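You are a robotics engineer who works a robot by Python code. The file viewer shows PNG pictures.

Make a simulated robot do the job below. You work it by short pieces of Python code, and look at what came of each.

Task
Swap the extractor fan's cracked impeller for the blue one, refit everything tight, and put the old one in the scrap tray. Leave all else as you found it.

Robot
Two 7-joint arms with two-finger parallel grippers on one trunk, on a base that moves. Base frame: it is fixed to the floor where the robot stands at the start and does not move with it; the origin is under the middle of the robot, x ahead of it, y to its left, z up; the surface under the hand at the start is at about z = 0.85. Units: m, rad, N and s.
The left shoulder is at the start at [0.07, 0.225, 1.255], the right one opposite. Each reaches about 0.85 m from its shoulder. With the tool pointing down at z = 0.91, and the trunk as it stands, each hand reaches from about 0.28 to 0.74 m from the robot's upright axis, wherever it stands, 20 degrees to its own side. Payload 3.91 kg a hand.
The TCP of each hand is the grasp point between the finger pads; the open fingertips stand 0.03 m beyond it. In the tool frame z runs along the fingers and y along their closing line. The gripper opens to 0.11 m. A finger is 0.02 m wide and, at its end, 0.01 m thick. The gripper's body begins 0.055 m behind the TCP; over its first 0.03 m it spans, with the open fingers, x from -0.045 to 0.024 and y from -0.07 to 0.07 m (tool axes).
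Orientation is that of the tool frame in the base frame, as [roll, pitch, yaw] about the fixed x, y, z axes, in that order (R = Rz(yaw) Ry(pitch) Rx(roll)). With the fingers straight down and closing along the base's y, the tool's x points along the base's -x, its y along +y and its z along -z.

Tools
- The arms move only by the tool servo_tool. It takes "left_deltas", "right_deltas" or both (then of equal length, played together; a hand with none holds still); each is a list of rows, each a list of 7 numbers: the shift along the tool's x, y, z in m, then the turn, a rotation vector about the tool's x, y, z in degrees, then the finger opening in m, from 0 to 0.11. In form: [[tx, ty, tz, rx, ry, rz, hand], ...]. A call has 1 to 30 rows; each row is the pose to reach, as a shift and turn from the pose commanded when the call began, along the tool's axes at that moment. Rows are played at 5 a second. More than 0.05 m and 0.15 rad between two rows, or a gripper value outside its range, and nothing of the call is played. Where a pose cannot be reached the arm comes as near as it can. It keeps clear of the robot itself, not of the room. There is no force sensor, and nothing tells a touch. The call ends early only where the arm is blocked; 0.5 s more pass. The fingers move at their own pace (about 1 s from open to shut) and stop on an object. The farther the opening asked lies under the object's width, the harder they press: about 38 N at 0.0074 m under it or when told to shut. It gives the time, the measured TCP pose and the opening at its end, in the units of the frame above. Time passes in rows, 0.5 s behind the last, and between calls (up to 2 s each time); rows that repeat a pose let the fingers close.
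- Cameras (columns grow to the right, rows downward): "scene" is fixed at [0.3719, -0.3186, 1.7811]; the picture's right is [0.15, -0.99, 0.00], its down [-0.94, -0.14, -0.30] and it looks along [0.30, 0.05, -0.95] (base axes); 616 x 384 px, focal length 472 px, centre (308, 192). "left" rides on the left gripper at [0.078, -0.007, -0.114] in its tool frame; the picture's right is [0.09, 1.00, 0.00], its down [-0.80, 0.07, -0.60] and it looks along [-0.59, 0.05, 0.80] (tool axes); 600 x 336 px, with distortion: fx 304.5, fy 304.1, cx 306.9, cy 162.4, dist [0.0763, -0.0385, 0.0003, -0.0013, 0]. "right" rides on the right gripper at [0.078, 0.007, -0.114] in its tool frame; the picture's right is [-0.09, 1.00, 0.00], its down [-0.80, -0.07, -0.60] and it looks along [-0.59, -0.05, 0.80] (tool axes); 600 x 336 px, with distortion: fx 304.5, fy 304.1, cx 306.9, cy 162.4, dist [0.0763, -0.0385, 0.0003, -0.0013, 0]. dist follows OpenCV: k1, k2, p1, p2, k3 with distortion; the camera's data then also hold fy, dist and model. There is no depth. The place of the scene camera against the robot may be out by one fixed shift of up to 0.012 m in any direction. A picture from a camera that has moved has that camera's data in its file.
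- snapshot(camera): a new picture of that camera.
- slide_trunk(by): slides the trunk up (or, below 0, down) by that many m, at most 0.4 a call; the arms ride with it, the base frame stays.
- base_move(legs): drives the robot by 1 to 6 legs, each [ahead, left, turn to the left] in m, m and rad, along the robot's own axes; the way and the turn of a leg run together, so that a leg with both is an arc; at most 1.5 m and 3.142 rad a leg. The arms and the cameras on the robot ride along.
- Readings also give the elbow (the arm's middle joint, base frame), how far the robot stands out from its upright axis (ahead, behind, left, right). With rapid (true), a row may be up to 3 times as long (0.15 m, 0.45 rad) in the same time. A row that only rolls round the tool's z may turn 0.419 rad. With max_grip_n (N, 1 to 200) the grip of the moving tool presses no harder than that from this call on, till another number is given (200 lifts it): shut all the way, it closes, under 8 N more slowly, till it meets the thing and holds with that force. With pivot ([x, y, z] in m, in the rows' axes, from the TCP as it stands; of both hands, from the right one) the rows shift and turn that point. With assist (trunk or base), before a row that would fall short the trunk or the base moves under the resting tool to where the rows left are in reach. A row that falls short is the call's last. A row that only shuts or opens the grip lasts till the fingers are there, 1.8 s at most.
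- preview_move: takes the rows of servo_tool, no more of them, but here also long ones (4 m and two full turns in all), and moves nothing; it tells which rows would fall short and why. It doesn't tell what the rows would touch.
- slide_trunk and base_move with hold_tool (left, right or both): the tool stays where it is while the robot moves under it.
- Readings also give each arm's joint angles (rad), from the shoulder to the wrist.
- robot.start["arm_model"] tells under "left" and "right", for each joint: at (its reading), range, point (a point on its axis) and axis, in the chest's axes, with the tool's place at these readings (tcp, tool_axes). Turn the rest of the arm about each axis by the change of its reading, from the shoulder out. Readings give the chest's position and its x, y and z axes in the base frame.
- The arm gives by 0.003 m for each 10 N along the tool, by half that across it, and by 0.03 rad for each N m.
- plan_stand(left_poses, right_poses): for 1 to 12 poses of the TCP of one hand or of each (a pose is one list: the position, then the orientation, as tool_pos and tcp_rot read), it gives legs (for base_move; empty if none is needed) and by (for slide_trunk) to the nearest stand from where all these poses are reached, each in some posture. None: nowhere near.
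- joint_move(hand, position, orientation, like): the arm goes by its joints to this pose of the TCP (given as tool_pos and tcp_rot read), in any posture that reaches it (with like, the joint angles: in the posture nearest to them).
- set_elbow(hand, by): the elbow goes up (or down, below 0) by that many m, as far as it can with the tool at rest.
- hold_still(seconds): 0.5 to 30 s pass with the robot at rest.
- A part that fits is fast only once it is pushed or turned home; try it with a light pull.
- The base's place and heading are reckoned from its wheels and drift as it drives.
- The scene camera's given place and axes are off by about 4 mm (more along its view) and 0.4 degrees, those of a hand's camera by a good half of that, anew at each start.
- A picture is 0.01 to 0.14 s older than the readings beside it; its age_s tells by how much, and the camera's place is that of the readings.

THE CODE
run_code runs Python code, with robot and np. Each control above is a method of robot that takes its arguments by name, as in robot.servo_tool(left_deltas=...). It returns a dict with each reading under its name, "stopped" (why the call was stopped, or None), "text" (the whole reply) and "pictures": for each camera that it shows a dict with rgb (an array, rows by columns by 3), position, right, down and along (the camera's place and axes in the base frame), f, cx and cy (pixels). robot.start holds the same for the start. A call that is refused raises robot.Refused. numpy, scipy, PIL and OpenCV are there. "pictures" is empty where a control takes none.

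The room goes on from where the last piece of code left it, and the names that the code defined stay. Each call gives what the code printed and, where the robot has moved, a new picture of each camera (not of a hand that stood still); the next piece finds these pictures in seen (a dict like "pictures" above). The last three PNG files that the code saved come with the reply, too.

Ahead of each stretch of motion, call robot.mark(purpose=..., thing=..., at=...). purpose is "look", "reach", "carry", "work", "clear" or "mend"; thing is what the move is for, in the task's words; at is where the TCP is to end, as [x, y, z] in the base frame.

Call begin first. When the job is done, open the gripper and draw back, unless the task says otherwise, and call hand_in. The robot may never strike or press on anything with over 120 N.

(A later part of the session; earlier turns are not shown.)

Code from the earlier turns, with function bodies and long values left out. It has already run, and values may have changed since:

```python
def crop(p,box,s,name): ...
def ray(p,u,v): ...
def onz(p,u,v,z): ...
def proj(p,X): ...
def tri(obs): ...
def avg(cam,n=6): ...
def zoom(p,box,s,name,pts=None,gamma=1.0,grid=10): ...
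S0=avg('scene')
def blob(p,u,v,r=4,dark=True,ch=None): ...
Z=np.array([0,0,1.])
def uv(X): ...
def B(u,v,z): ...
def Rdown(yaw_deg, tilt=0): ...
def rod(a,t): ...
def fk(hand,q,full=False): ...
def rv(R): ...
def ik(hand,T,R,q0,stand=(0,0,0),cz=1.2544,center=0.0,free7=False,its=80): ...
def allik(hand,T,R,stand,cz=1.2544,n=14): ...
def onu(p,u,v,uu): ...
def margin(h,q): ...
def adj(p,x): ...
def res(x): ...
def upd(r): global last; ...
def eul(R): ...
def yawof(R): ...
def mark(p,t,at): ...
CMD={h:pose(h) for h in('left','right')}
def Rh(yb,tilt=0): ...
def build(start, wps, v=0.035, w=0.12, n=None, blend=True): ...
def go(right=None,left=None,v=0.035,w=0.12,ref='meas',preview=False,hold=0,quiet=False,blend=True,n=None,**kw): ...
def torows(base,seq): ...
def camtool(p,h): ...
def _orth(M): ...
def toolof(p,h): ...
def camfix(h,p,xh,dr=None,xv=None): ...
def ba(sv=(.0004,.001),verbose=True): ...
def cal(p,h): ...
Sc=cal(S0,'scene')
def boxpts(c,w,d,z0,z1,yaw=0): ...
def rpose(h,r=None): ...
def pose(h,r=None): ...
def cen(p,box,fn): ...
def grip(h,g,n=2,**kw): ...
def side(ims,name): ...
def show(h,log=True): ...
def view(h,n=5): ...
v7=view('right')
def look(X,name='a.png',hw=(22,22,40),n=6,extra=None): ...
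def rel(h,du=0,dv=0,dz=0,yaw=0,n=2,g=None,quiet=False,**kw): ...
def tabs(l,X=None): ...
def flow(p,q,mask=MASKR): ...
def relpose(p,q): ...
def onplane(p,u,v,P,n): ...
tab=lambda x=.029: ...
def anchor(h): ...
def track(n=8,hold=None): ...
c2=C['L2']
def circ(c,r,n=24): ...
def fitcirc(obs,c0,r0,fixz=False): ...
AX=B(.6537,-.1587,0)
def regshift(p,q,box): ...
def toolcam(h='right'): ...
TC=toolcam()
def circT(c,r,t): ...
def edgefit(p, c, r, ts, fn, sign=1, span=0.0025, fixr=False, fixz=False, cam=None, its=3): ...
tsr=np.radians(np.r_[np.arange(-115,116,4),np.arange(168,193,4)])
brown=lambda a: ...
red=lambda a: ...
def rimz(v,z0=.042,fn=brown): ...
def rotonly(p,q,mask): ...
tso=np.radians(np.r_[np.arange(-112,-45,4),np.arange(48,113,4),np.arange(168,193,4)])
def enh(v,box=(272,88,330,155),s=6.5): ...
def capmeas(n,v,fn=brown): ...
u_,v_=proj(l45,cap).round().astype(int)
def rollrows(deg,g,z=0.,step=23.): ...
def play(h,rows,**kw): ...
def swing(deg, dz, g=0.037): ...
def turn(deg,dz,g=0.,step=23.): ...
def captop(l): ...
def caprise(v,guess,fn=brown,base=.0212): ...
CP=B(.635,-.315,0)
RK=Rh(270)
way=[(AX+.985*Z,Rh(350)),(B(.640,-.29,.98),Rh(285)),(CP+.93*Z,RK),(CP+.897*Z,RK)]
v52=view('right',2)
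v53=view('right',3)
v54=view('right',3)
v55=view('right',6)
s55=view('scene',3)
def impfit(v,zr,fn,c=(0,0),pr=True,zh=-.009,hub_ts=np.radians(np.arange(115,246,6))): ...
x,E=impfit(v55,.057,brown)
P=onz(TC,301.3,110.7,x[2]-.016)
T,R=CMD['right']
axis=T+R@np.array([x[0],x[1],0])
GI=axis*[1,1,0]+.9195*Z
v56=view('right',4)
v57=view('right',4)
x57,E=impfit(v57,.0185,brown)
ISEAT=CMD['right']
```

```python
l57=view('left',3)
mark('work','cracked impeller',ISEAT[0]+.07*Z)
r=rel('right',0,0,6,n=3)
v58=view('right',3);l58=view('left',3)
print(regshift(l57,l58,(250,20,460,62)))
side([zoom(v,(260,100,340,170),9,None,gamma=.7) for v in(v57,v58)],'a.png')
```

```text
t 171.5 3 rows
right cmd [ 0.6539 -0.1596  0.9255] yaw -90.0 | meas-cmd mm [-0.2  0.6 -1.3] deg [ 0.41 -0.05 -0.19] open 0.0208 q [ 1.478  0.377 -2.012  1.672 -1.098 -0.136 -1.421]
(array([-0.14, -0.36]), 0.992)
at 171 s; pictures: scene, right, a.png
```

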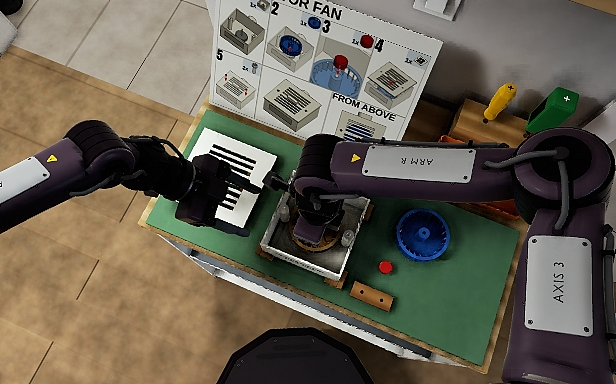

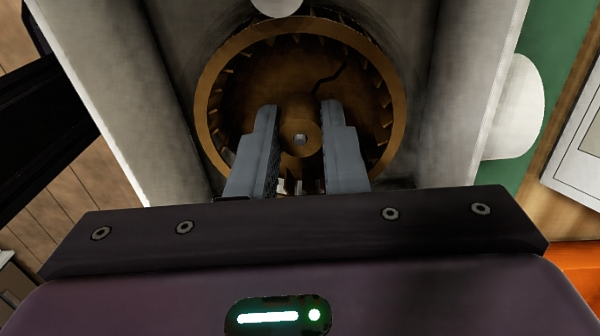

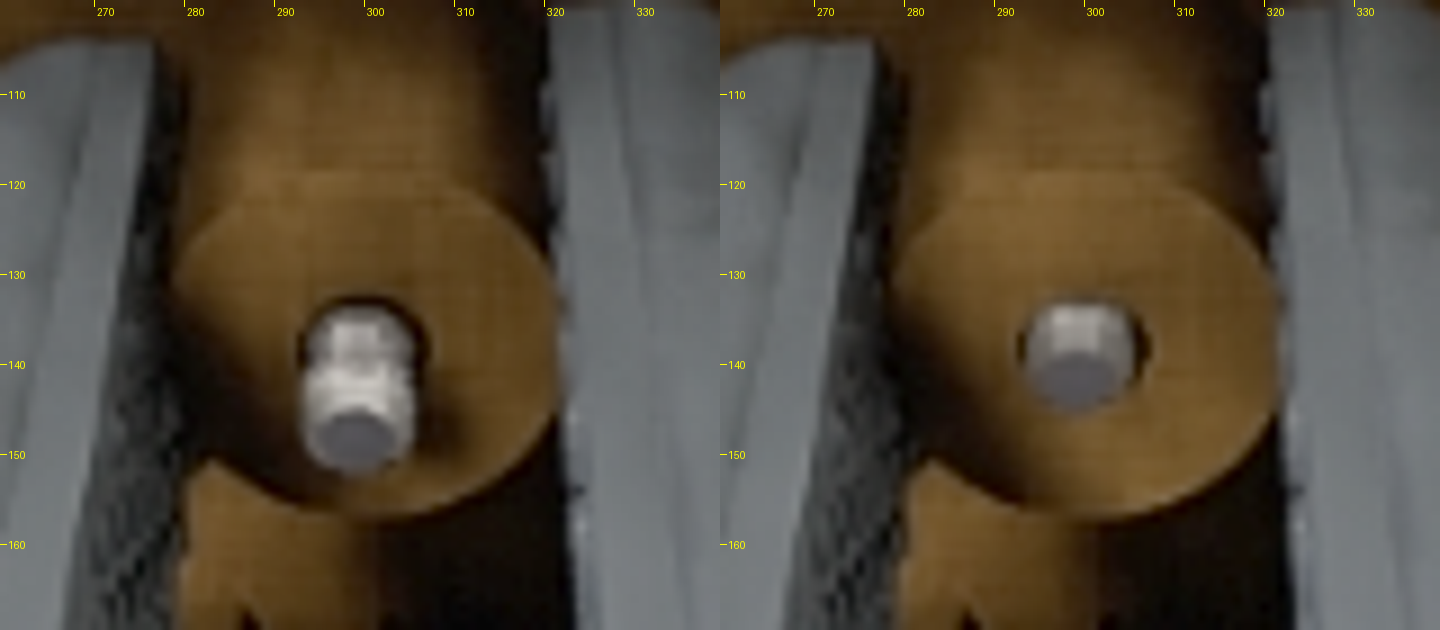

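```python
zoom(v7,(190,0,400,115),7,'a.png',gamma=.8)
zoom(s55,(415,125,540,230),11,'b.png',gamma=.8)
zoom(c2,(0,20,130,160),7,'c.png',gamma=.8)
```

```text
at 171 s; pictures: a.png, b.png, c.png
```

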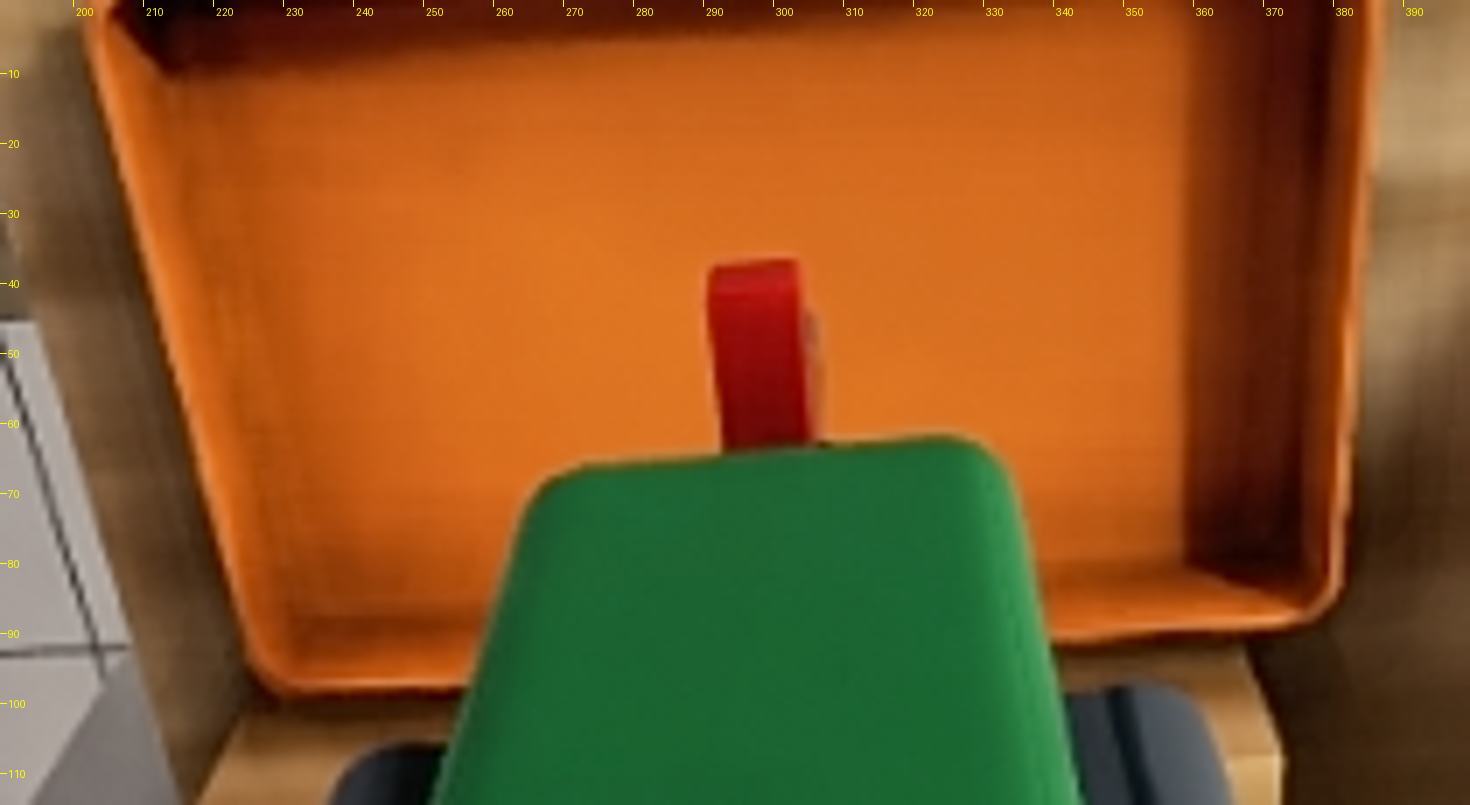

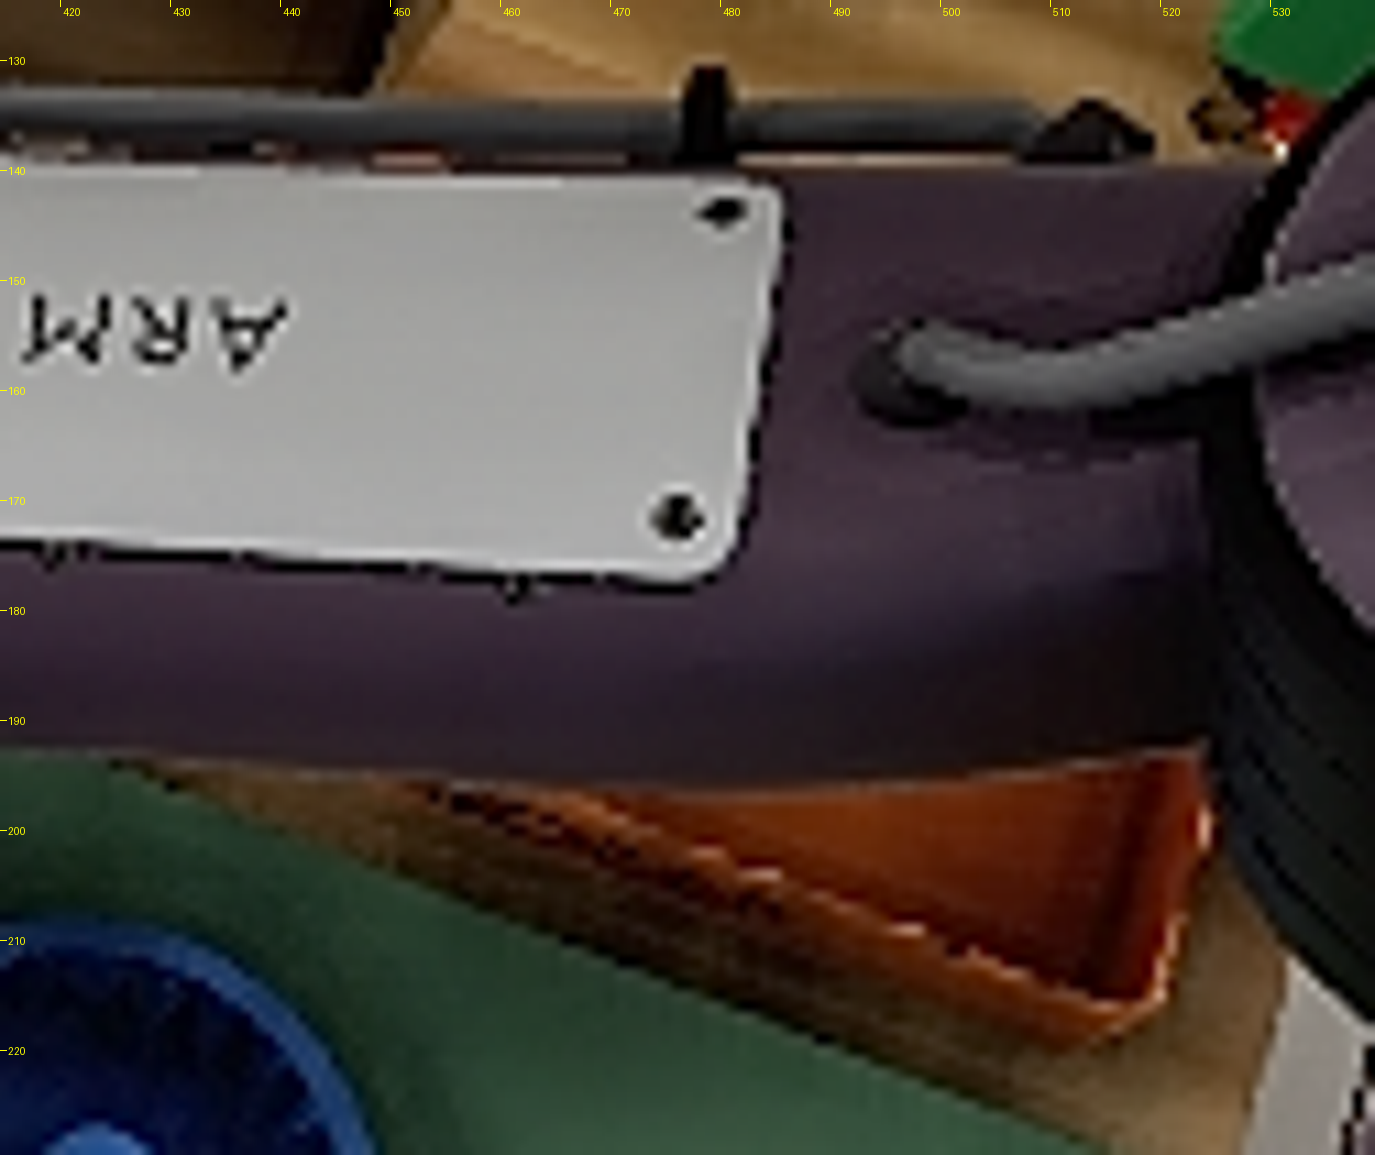

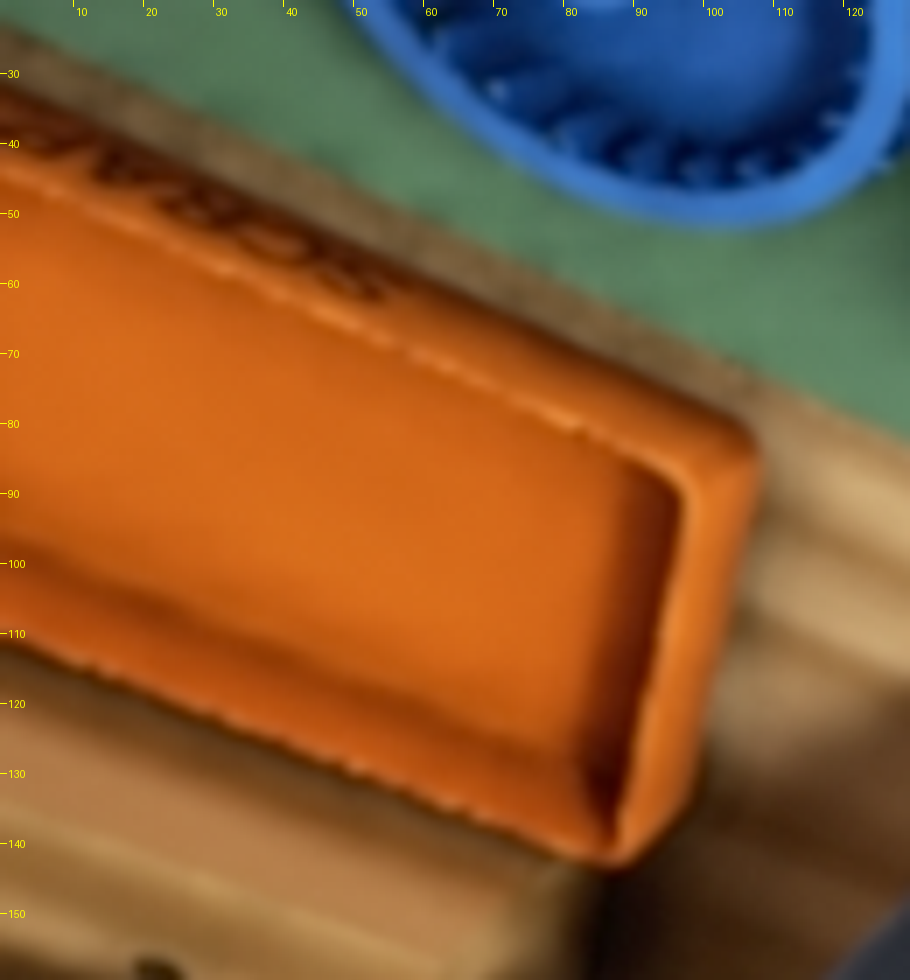

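```python
zoom(S0,(415,125,540,230),11,'b.png',gamma=.8)
for n,o in[('BL',[(Sc,442.3,135.7),(v7,378,87),(c2,87.5,142)]),('BR',[(Sc,531.3,168.3),(v7,227.5,96.5)]),('FL',[(Sc,425.8,181.5),(c2,97,88.5)])]:
    X,e=tri(o);print(n,uv(X),e)
for z in(.88,.885,.89):
    print(z)
    print('  back ',uv(onz(v7,245,97.6,z))[0],uv(onz(v7,360,89.2,z))[0],uv(onz(c2,50,129,z))[0],uv(onz(Sc,487,150.5,z))[0])
    print('  front',uv(onz(c2,31,58,z))[0],uv(onz(c2,81,80,z))[0],uv(onz(Sc,484,204,z))[0],uv(onz(Sc,497,209,z))[0])
    print('  sides',uv(onz(v7,213,48,z))[1],uv(onz(v7,382.5,45,z))[1],uv(onz(c2,94,111,z))[1],uv(onz(Sc,524,198,z))[1])
```

```text
BL [ 0.945  -0.3335  0.8742] [0.0012 0.0009 0.0007]
BR [ 0.9356 -0.5228  0.8893] [0.0017 0.0017]
FL [ 0.8275 -0.3308  0.8846] [0.0002 0.0002]
0.88
  back  0.942815046040974 0.9443216954996366 0.9421061834136241 0.9442636991527585
  front 0.8282379648550353 0.8281601767987312 0.828723444694703 0.8285742512489278
  sides -0.5292066979821762 -0.3324642859941721 -0.3312135930929801 -0.5260576995997668
0.885
  back  0.9406456085545526 0.9421318646990211 0.937204151674081 0.9414827333968889
  front 0.8246287174157595 0.8245518125135015 0.8265794892291098 0.8264311183344071
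  sides -0.5276183092262832 -0.33353891204899677 -0.3292272153985244 -0.5243846262736975
0.89
  back  0.9384761710681312 0.9399420338984058 0.932302119934538 0.9387017676410193
  front 0.8210194699764837 0.8209434482282717 0.8244355337635166 0.824287985419886
  sides -0.52602992047039 -0.33461353810382144 -0.3272408377040688 -0.5227115529476283
at 171 s; pictures: b.png
```

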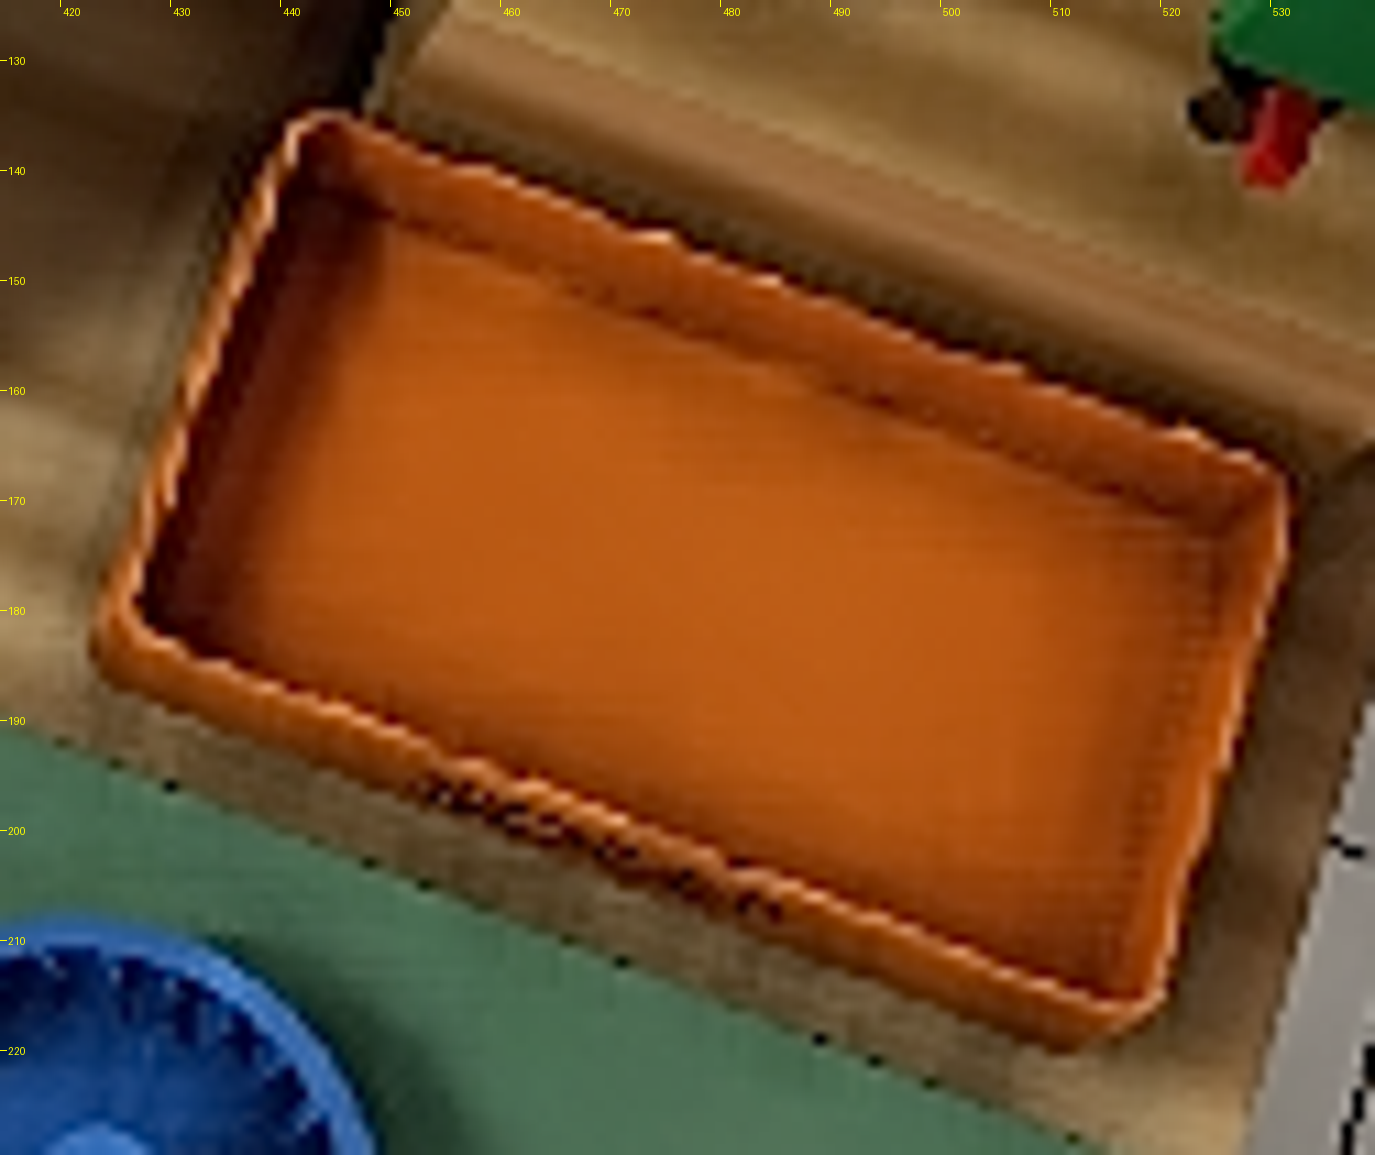

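```python
TR=B(.8863,-.398,0)
way=[(ISEAT[0]+.075*Z,),(B(.70,-.29,.995),),(B(.85,-.39,.975),),(TR+.95*Z,),(TR+.932*Z,)]
go(right=way,ref='cmd',preview=True)
mark('carry','cracked impeller to the scrap tray',TR+.902*Z)
r=go(right=[(ISEAT[0]+.066*Z,)],ref='cmd',v=.022)
Tm,Rm=rpose('right');assert abs(Tm[2]-CMD['right'][0][2])<.0035
r=go(right=way[1:],ref='cmd')
v59=view('right',4);s59=view('scene',4);l59=view('left',6)
x,E=impfit(v59,.0185,brown)
lines=[B(u,v,.879) for u in(.829,.944) for v in np.linspace(-.34,-.52,10)]
zoom(v59,(130,0,470,200),4.5,'a.png',proj(v59,np.array(lines)),.8)
side([zoom(s59,(405,110,545,230),6,None,gamma=.8),zoom(l59,(u_-45,v_-35,u_+45,v_+35),8,None,gamma=.7)],'b.png')
```

```text
15 rows; every row is in reach
t 172.8 5 rows
right cmd [ 0.6539 -0.1596  0.9855] yaw -90.0 | meas-cmd mm [-0.2  1.   0.1] deg [ 0.39 -0.19 -0.24] open 0.0208 q [ 1.587  0.429 -1.936  1.787 -1.21  -0.068 -1.356]
t 176.6 13 rows
right cmd [ 0.8863 -0.398   0.932 ] yaw -90.0 | meas-cmd mm [-0.9 -0.3 -0.9] deg [ 0.13 -0.12 -0.13] open 0.0208 q [ 1.58   0.831 -2.169  1.234 -1.002  0.188 -2.244]
outer [-0.36 -0.1  18.49] 0.08 inner [ 0.35 -0.11 18.49] 0.13
at 177 s; pictures: scene, right, a.png, b.png
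```

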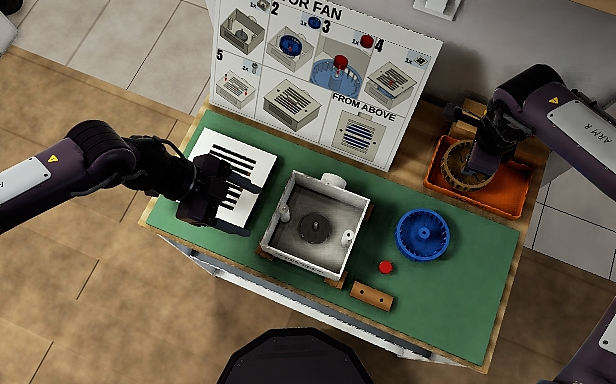

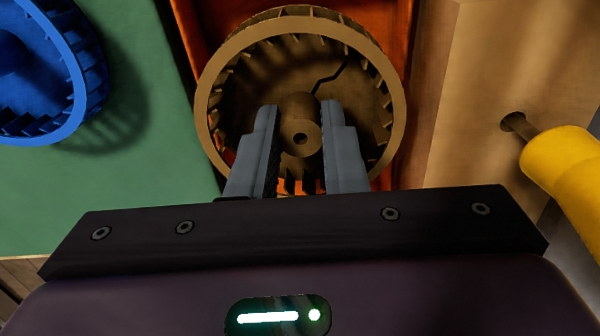

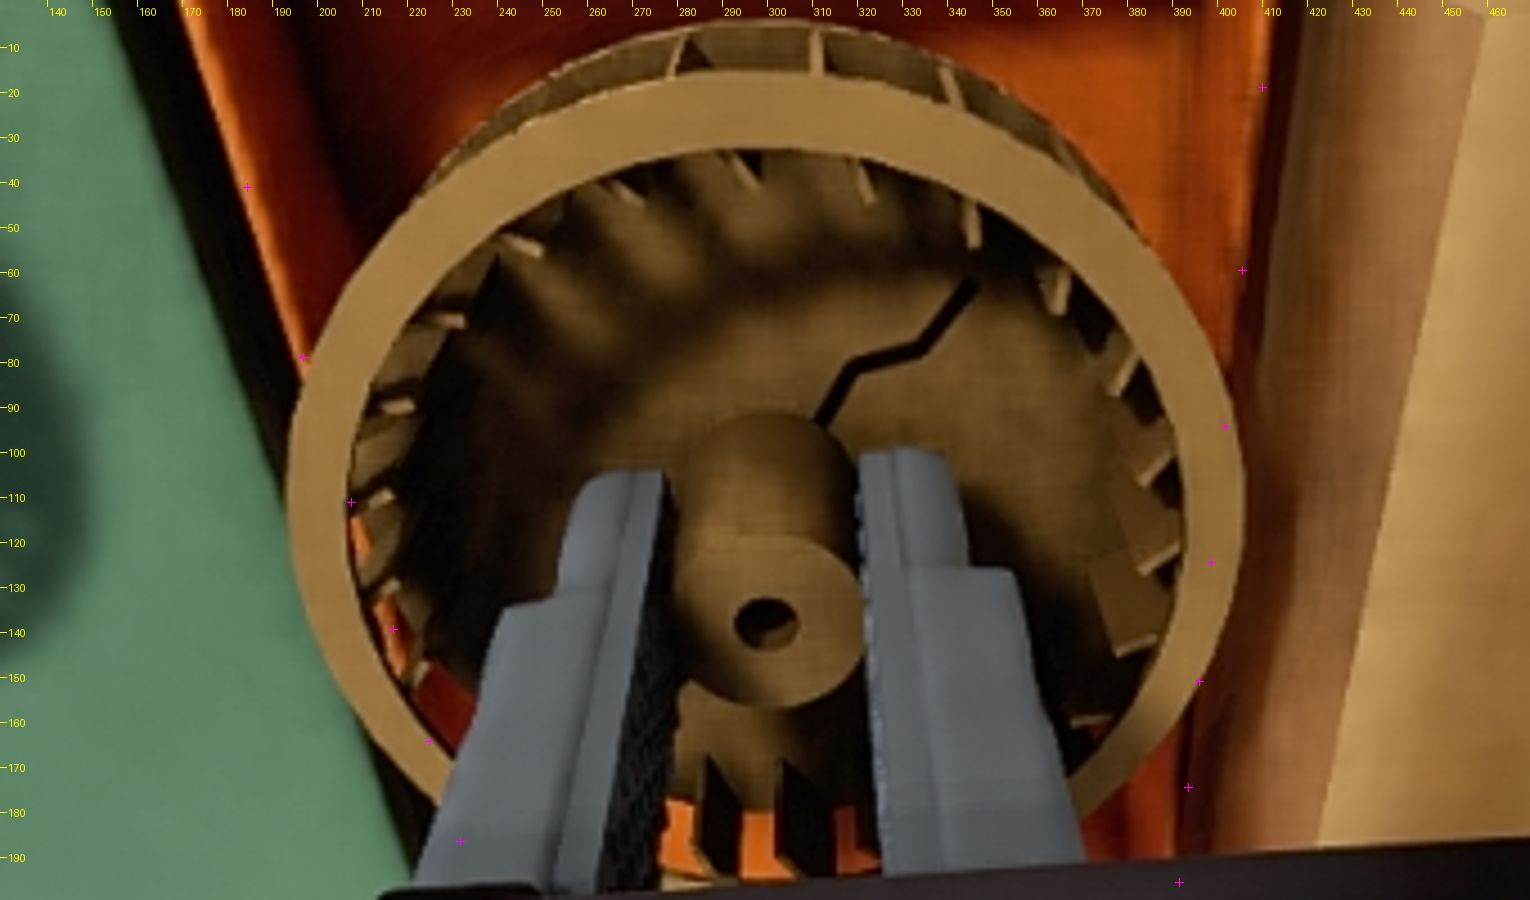

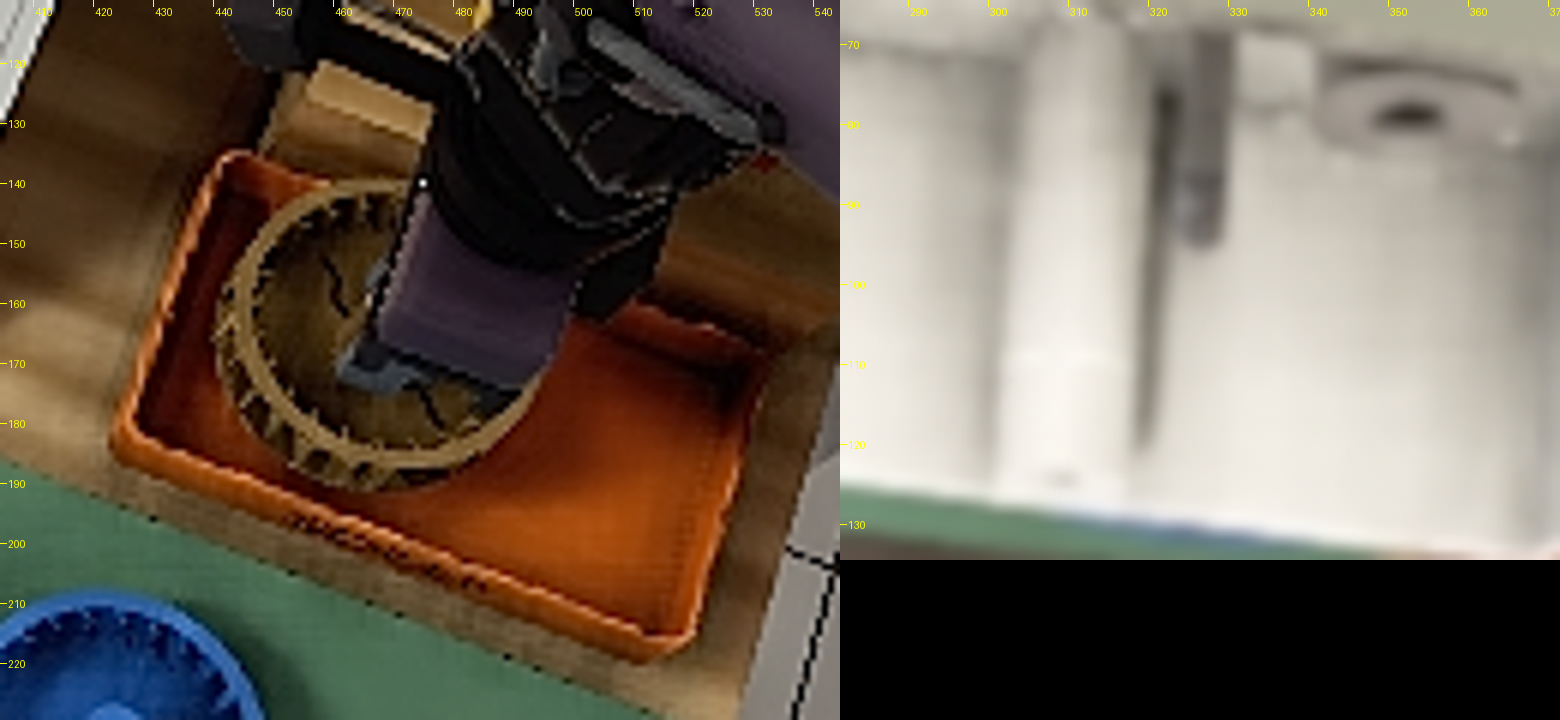

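```python
r=go(right=[(B(.8866,-.398,.9025),)],ref='cmd',n=5)
v60=view('right',3);x,E=impfit(v60,.0185,brown);s60=view('scene',3)
zoom(s60,(405,110,545,230),6,'a.png',gamma=.8)
```

```text
t 178.1 5 rows
right cmd [ 0.8866 -0.398   0.9025] yaw -90.0 | meas-cmd mm [-0.9  0.  -1.2] deg [ 0.15 -0.09 -0.18] open 0.0208 q [ 1.506  0.792 -2.171  1.168 -0.944  0.192 -2.248]
outer [-0.29 -0.11 18.5 ] 0.07 inner [ 0.33 -0.18 18.5 ] 0.11
at 178 s; pictures: scene, right, a.png
```

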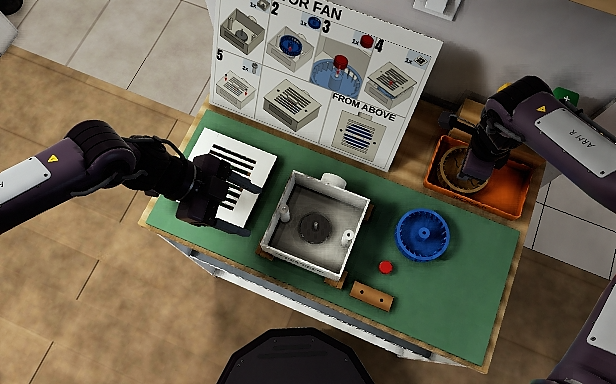

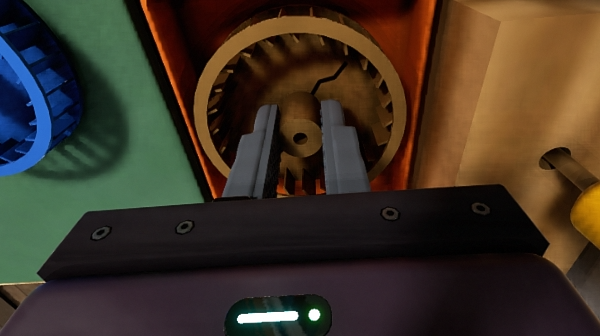

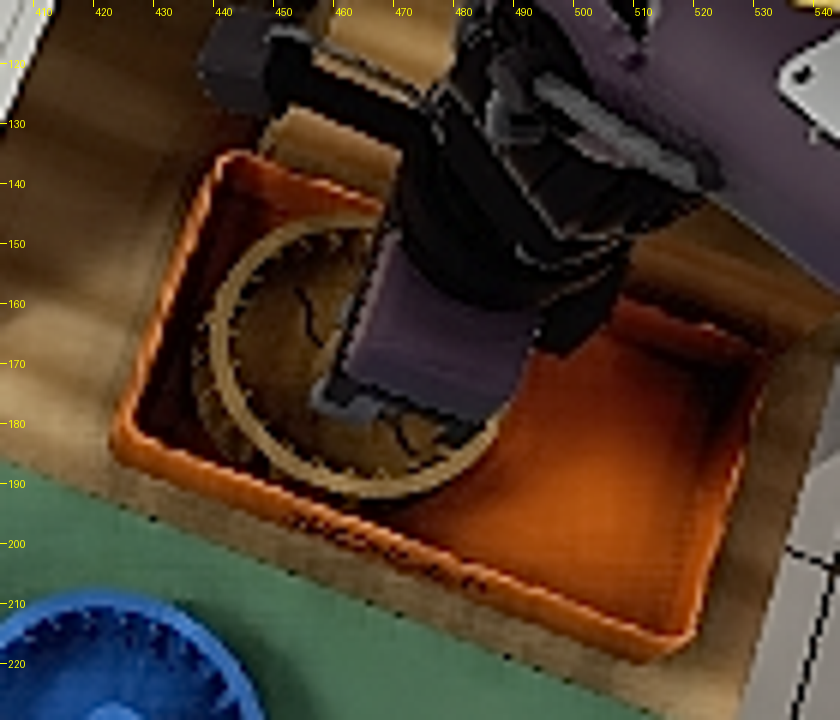

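```python
r=rel('right',0,0,-2,n=1)
mark('clear','cracked impeller',B(.8866,-.398,.95))
r=grip('right',.036,n=1)
v61=view('right',3);x,E=impfit(v61,.019,brown)
BI=B(.7232,-.3588,0)
mark('reach','blue impeller',BI+.901*Z)
r=go(right=[(B(.8866,-.398,.952),),(B(.80,-.378,.958),),(BI+.94*Z,)],ref='cmd')
v62=view('right',5)
blue=lambda a:a[...,2]-a[...,0]*.3-a[...,1]*.3
x62,E=impfit(v62,.0575,blue)
zoom(v62,(190,0,420,200),5,'a.png',E,.8)
```

```text
t 178.8 1 rows
right cmd [ 0.8866 -0.398   0.9005] yaw -90.0 | meas-cmd mm [-1.3 -0.4 -1.8] deg [ 0.16 -0.1  -0.22] open 0.0208 q [ 1.501  0.789 -2.171  1.161 -0.941  0.195 -2.25 ]
t 179.5 opening 0.036
outer [ 0.14 -0.01 21.64] 0.08 inner [ 0.14  0.01 21.64] 0.08
t 182.0 9 rows
right cmd [ 0.7232 -0.3588  0.94  ] yaw -90.0 | meas-cmd mm [-1.5  0.6 -0.8] deg [ 0.16  0.03 -0.18] open 0.036 q [ 1.599  1.023 -2.135  1.899 -1.047 -0.155 -1.871]
outer [-1.62 -0.15 55.31] 0.05 inner [-1.12 -0.16 55.31] 0.14
at 182 s; pictures: scene, right, a.png
```

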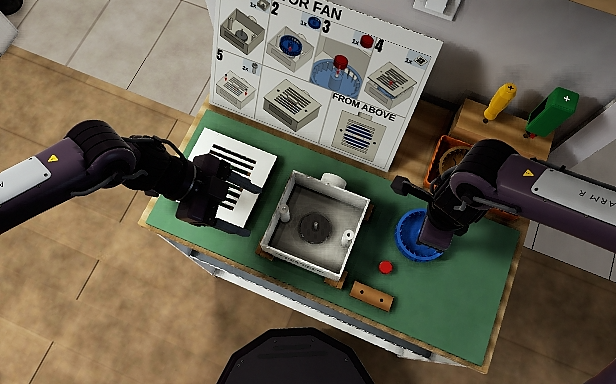

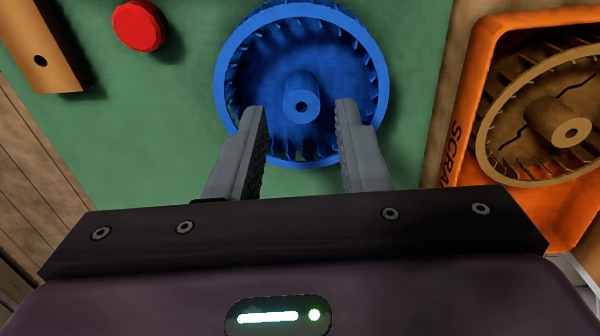

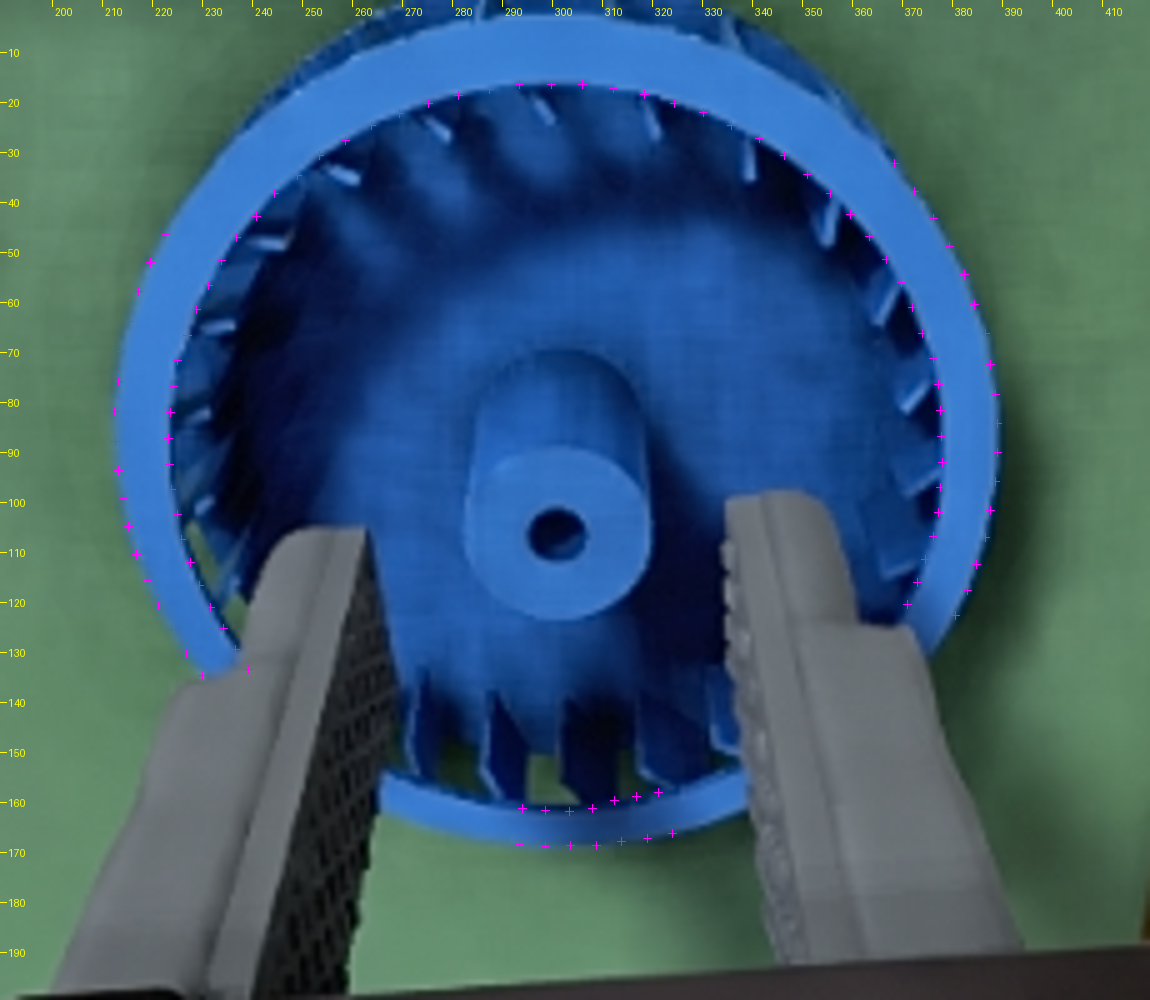

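```python
T,R=CMD['right'];GB=T+R@np.array([-.00137,-.00005,.0365])
r=go(right=[(GB,RK,.032)],ref='cmd',n=5)
r=grip('right',0.,n=1)
v63=view('right',4);x63,E=impfit(v63,.0185,blue)
print('bore old',blob(v59,299.5,138,11),'new',blob(v63,299.5,138,11))
side([zoom(v,(260,90,340,170),9,None,gamma=.7) for v in(v59,v63)],'a.png')
```

```text
t 183.4 5 rows
right cmd [ 0.7231 -0.3602  0.9035] yaw -90.0 | meas-cmd mm [-0.3  1.  -1.3] deg [ 0.28 -0.1  -0.24] open 0.0331 q [ 1.51   0.983 -2.154  1.819 -0.953 -0.182 -1.911]
t 184.2 opening 0.021
outer [ 0.46 -0.08 18.42] 0.06 inner [ 1.1  -0.09 18.42] 0.1
bore old (np.float64(298.0033091409023), np.float64(138.72281548741893)) new (np.float64(298.93935119887175), np.float64(136.27798111085323))
at 184 s; pictures: scene, right, a.png
```

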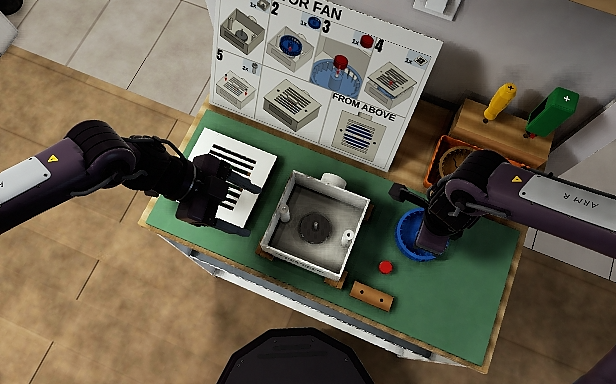

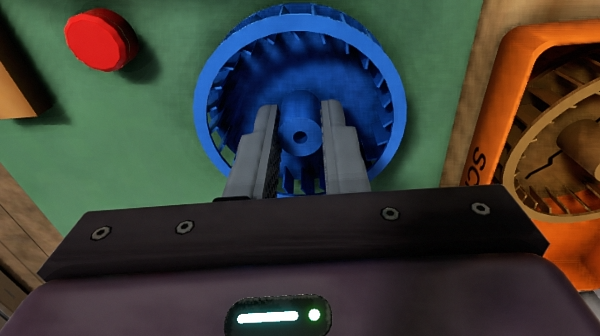

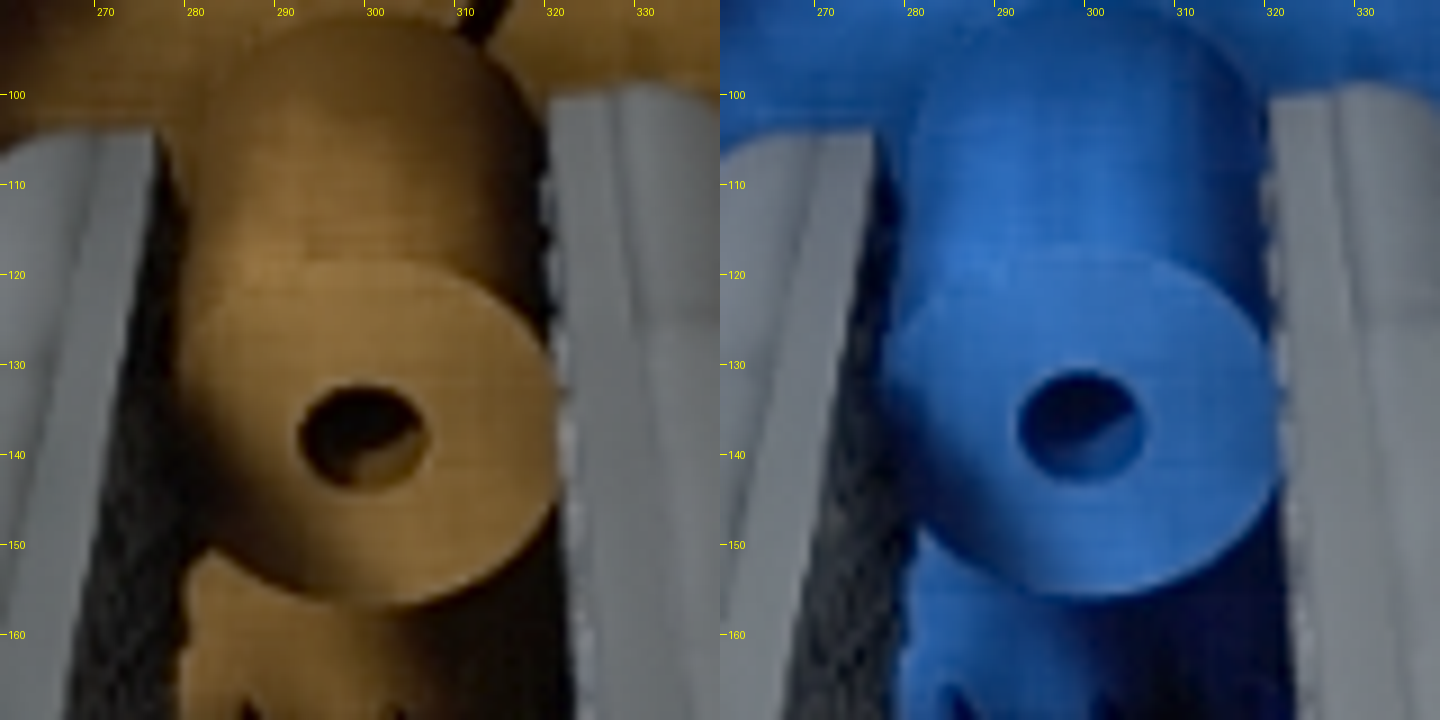

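```python
T,R=ISEAT;IS2=T-R@np.array([.0008,0,0])
mark('carry','blue impeller onto the shaft',IS2)
way=[(GB+.07*Z,),(B(.685,-.27,.99),),(IS2+B(0,-.008,.072),),(IS2+.06*Z,),(IS2+.047*Z,)]
r=go(right=way,ref='cmd')
v64=view('right',5);l64=view('left',4);s64=view('scene',4)
x,E=impfit(v64,.0185,blue)
for n,b in[('front wall',(275,250,325,274)),('boss R',(342,228,354,247)),('FL corner',(258,236,272,248))]:print(n,regshift(s55,s59,b))
side([zoom(v,(60,0,560,200),1.55,None,gamma=.8,grid=50) for v in(v55,v64)],'a.png')
```

```text
t 186.9 11 rows
right cmd [ 0.6539 -0.1604  0.9665] yaw -90.0 | meas-cmd mm [-0.4  0.4 -0.3] deg [ 0.22 -0.05 -0.17] open 0.021 q [ 1.545  0.414 -1.962  1.749 -1.175 -0.099 -1.379]
outer [ 0.52 -0.1  18.51] 0.05 inner [ 1.11 -0.1  18.51] 0.13
front wall (array([-16.55,  -6.89]), 0.869)
boss R (array([ 0.43, -2.74]), 0.483)
FL corner (array([0.1 , 0.06]), 0.973)
at 187 s; pictures: scene, right, a.png
```

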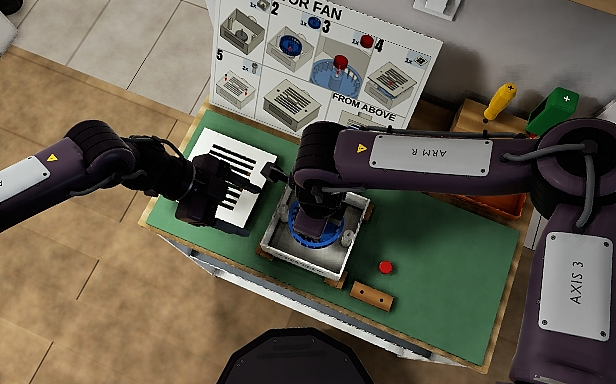

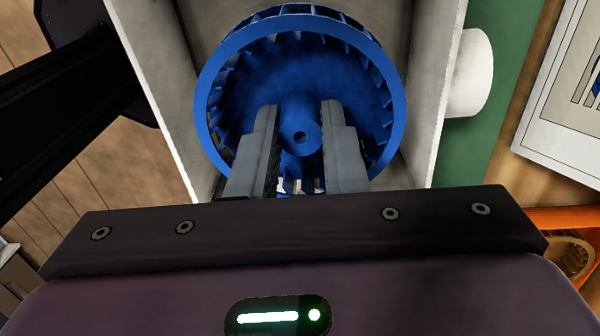

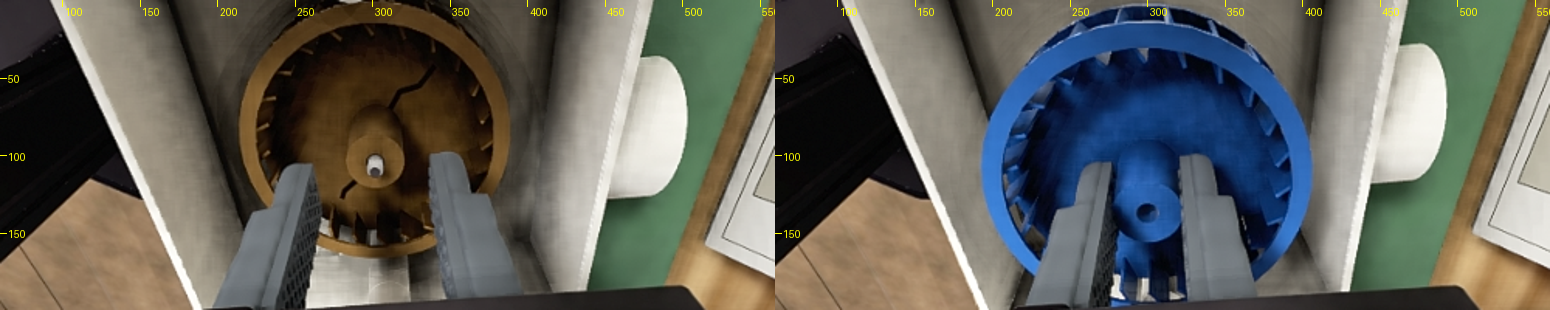

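```python
r=go(right=[(IS2+.035*Z,)],ref='cmd',n=4)
v65=view('right',3);x,E=impfit(v65,.0185,blue)
Tm,Rm=rpose('right');dz=(Tm[2]+pose('right')[0][2])/2-CMD['right'][0][2]
if dz<.0018:
    r=go(right=[(IS2+.004*Z,)],ref='cmd',n=6)
    v66=view('right',3);x,E=impfit(v66,.0185,blue)
    side([zoom(v,(260,100,340,170),9,None,gamma=.7) for v in(v58,v66)],'a.png')
```

```text
t 188.2 4 rows
right cmd [ 0.6539 -0.1604  0.9545] yaw -90.0 | meas-cmd mm [-0.8  0.9 -0.2] deg [ 0.14 -0.01 -0.26] open 0.021 q [ 1.522  0.403 -1.974  1.728 -1.155 -0.113 -1.391]
outer [ 0.51 -0.09 18.47] 0.05 inner [ 1.1  -0.09 18.47] 0.14
t 189.9 6 rows
right cmd [ 0.6539 -0.1604  0.9235] yaw -90.0 | meas-cmd mm [-0.   0.4 -0.9] deg [ 0.13 -0.03 -0.18] open 0.021 q [ 1.463  0.379 -2.007  1.662 -1.101 -0.147 -1.429]
outer [ 0.54 -0.12 18.51] 0.04 inner [ 0.69 -0.12 18.51] 0.06
at 190 s; pictures: scene, right, a.png
```

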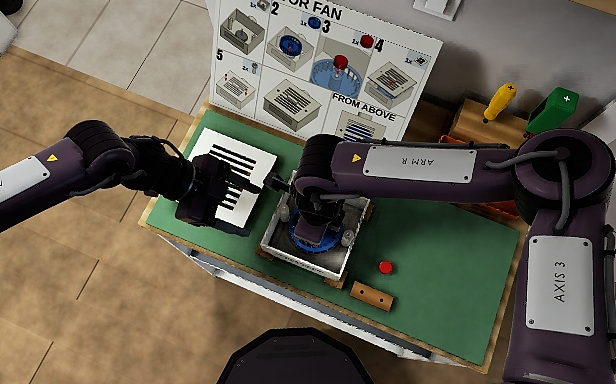

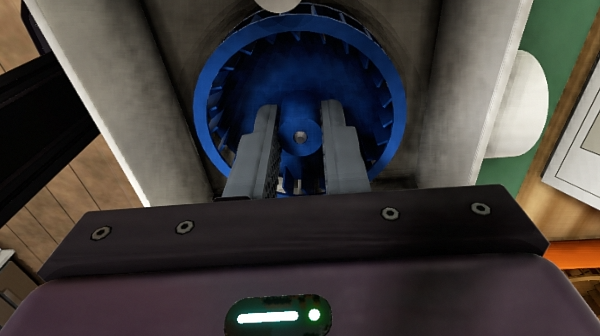

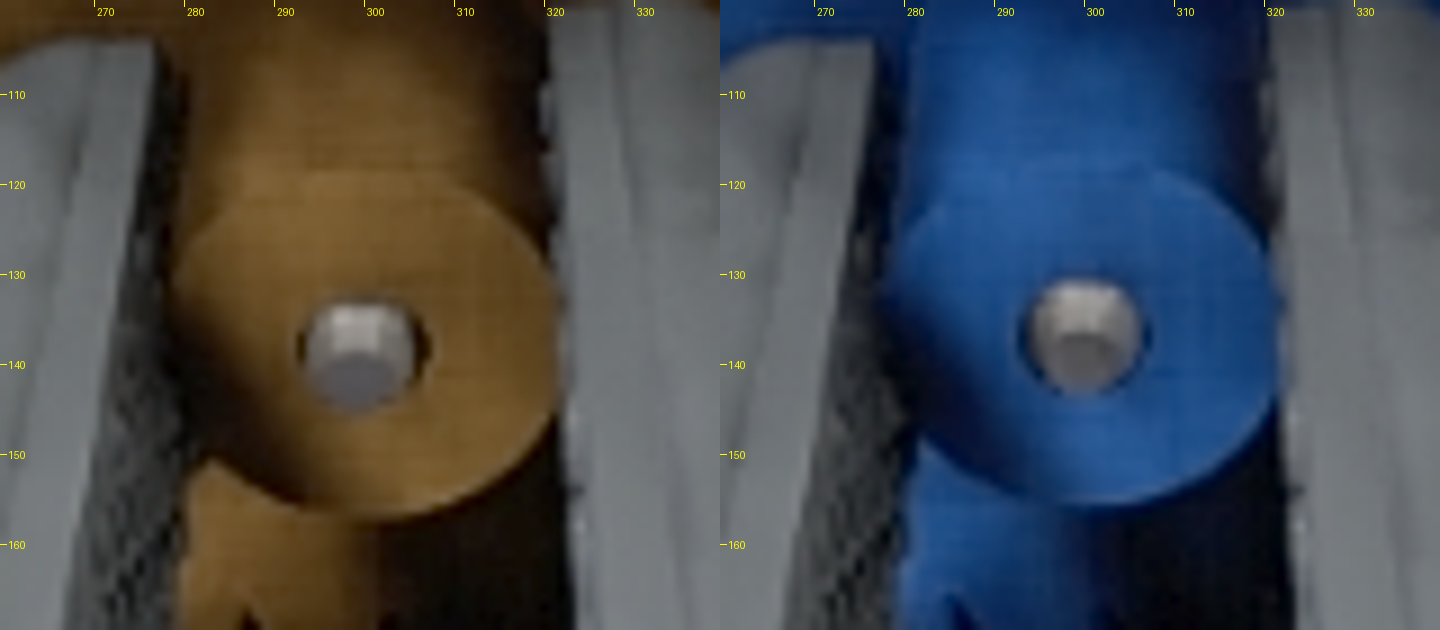

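```python
mark('work','blue impeller',IS2-.004*Z)
r=go(right=[(IS2-.0045*Z,)],ref='cmd',n=3)
v67=view('right',4);x,E=impfit(v67,.0185,blue);l67=view('left',3)
side([zoom(v,(260,100,340,170),9,None,gamma=.7) for v in(v57,v67)],'a.png')
side([zoom(v,(u_-45,v_-35,u_+45,v_+35),8,None,gamma=.7) for v in(l57,l67)],'b.png')
```

```text
t 190.7 3 rows
right cmd [ 0.6539 -0.1604  0.915 ] yaw -90.0 | meas-cmd mm [-1.   1.   4.3] deg [ 0.22 -0.01 -0.19] open 0.021 q [ 1.452  0.374 -2.011  1.644 -1.091 -0.148 -1.44 ]
outer [ 0.56 -0.11 18.51] 0.05 inner [ 1.05 -0.08 18.51] 0.12
at 191 s; pictures: scene, right, a.png, b.png
```

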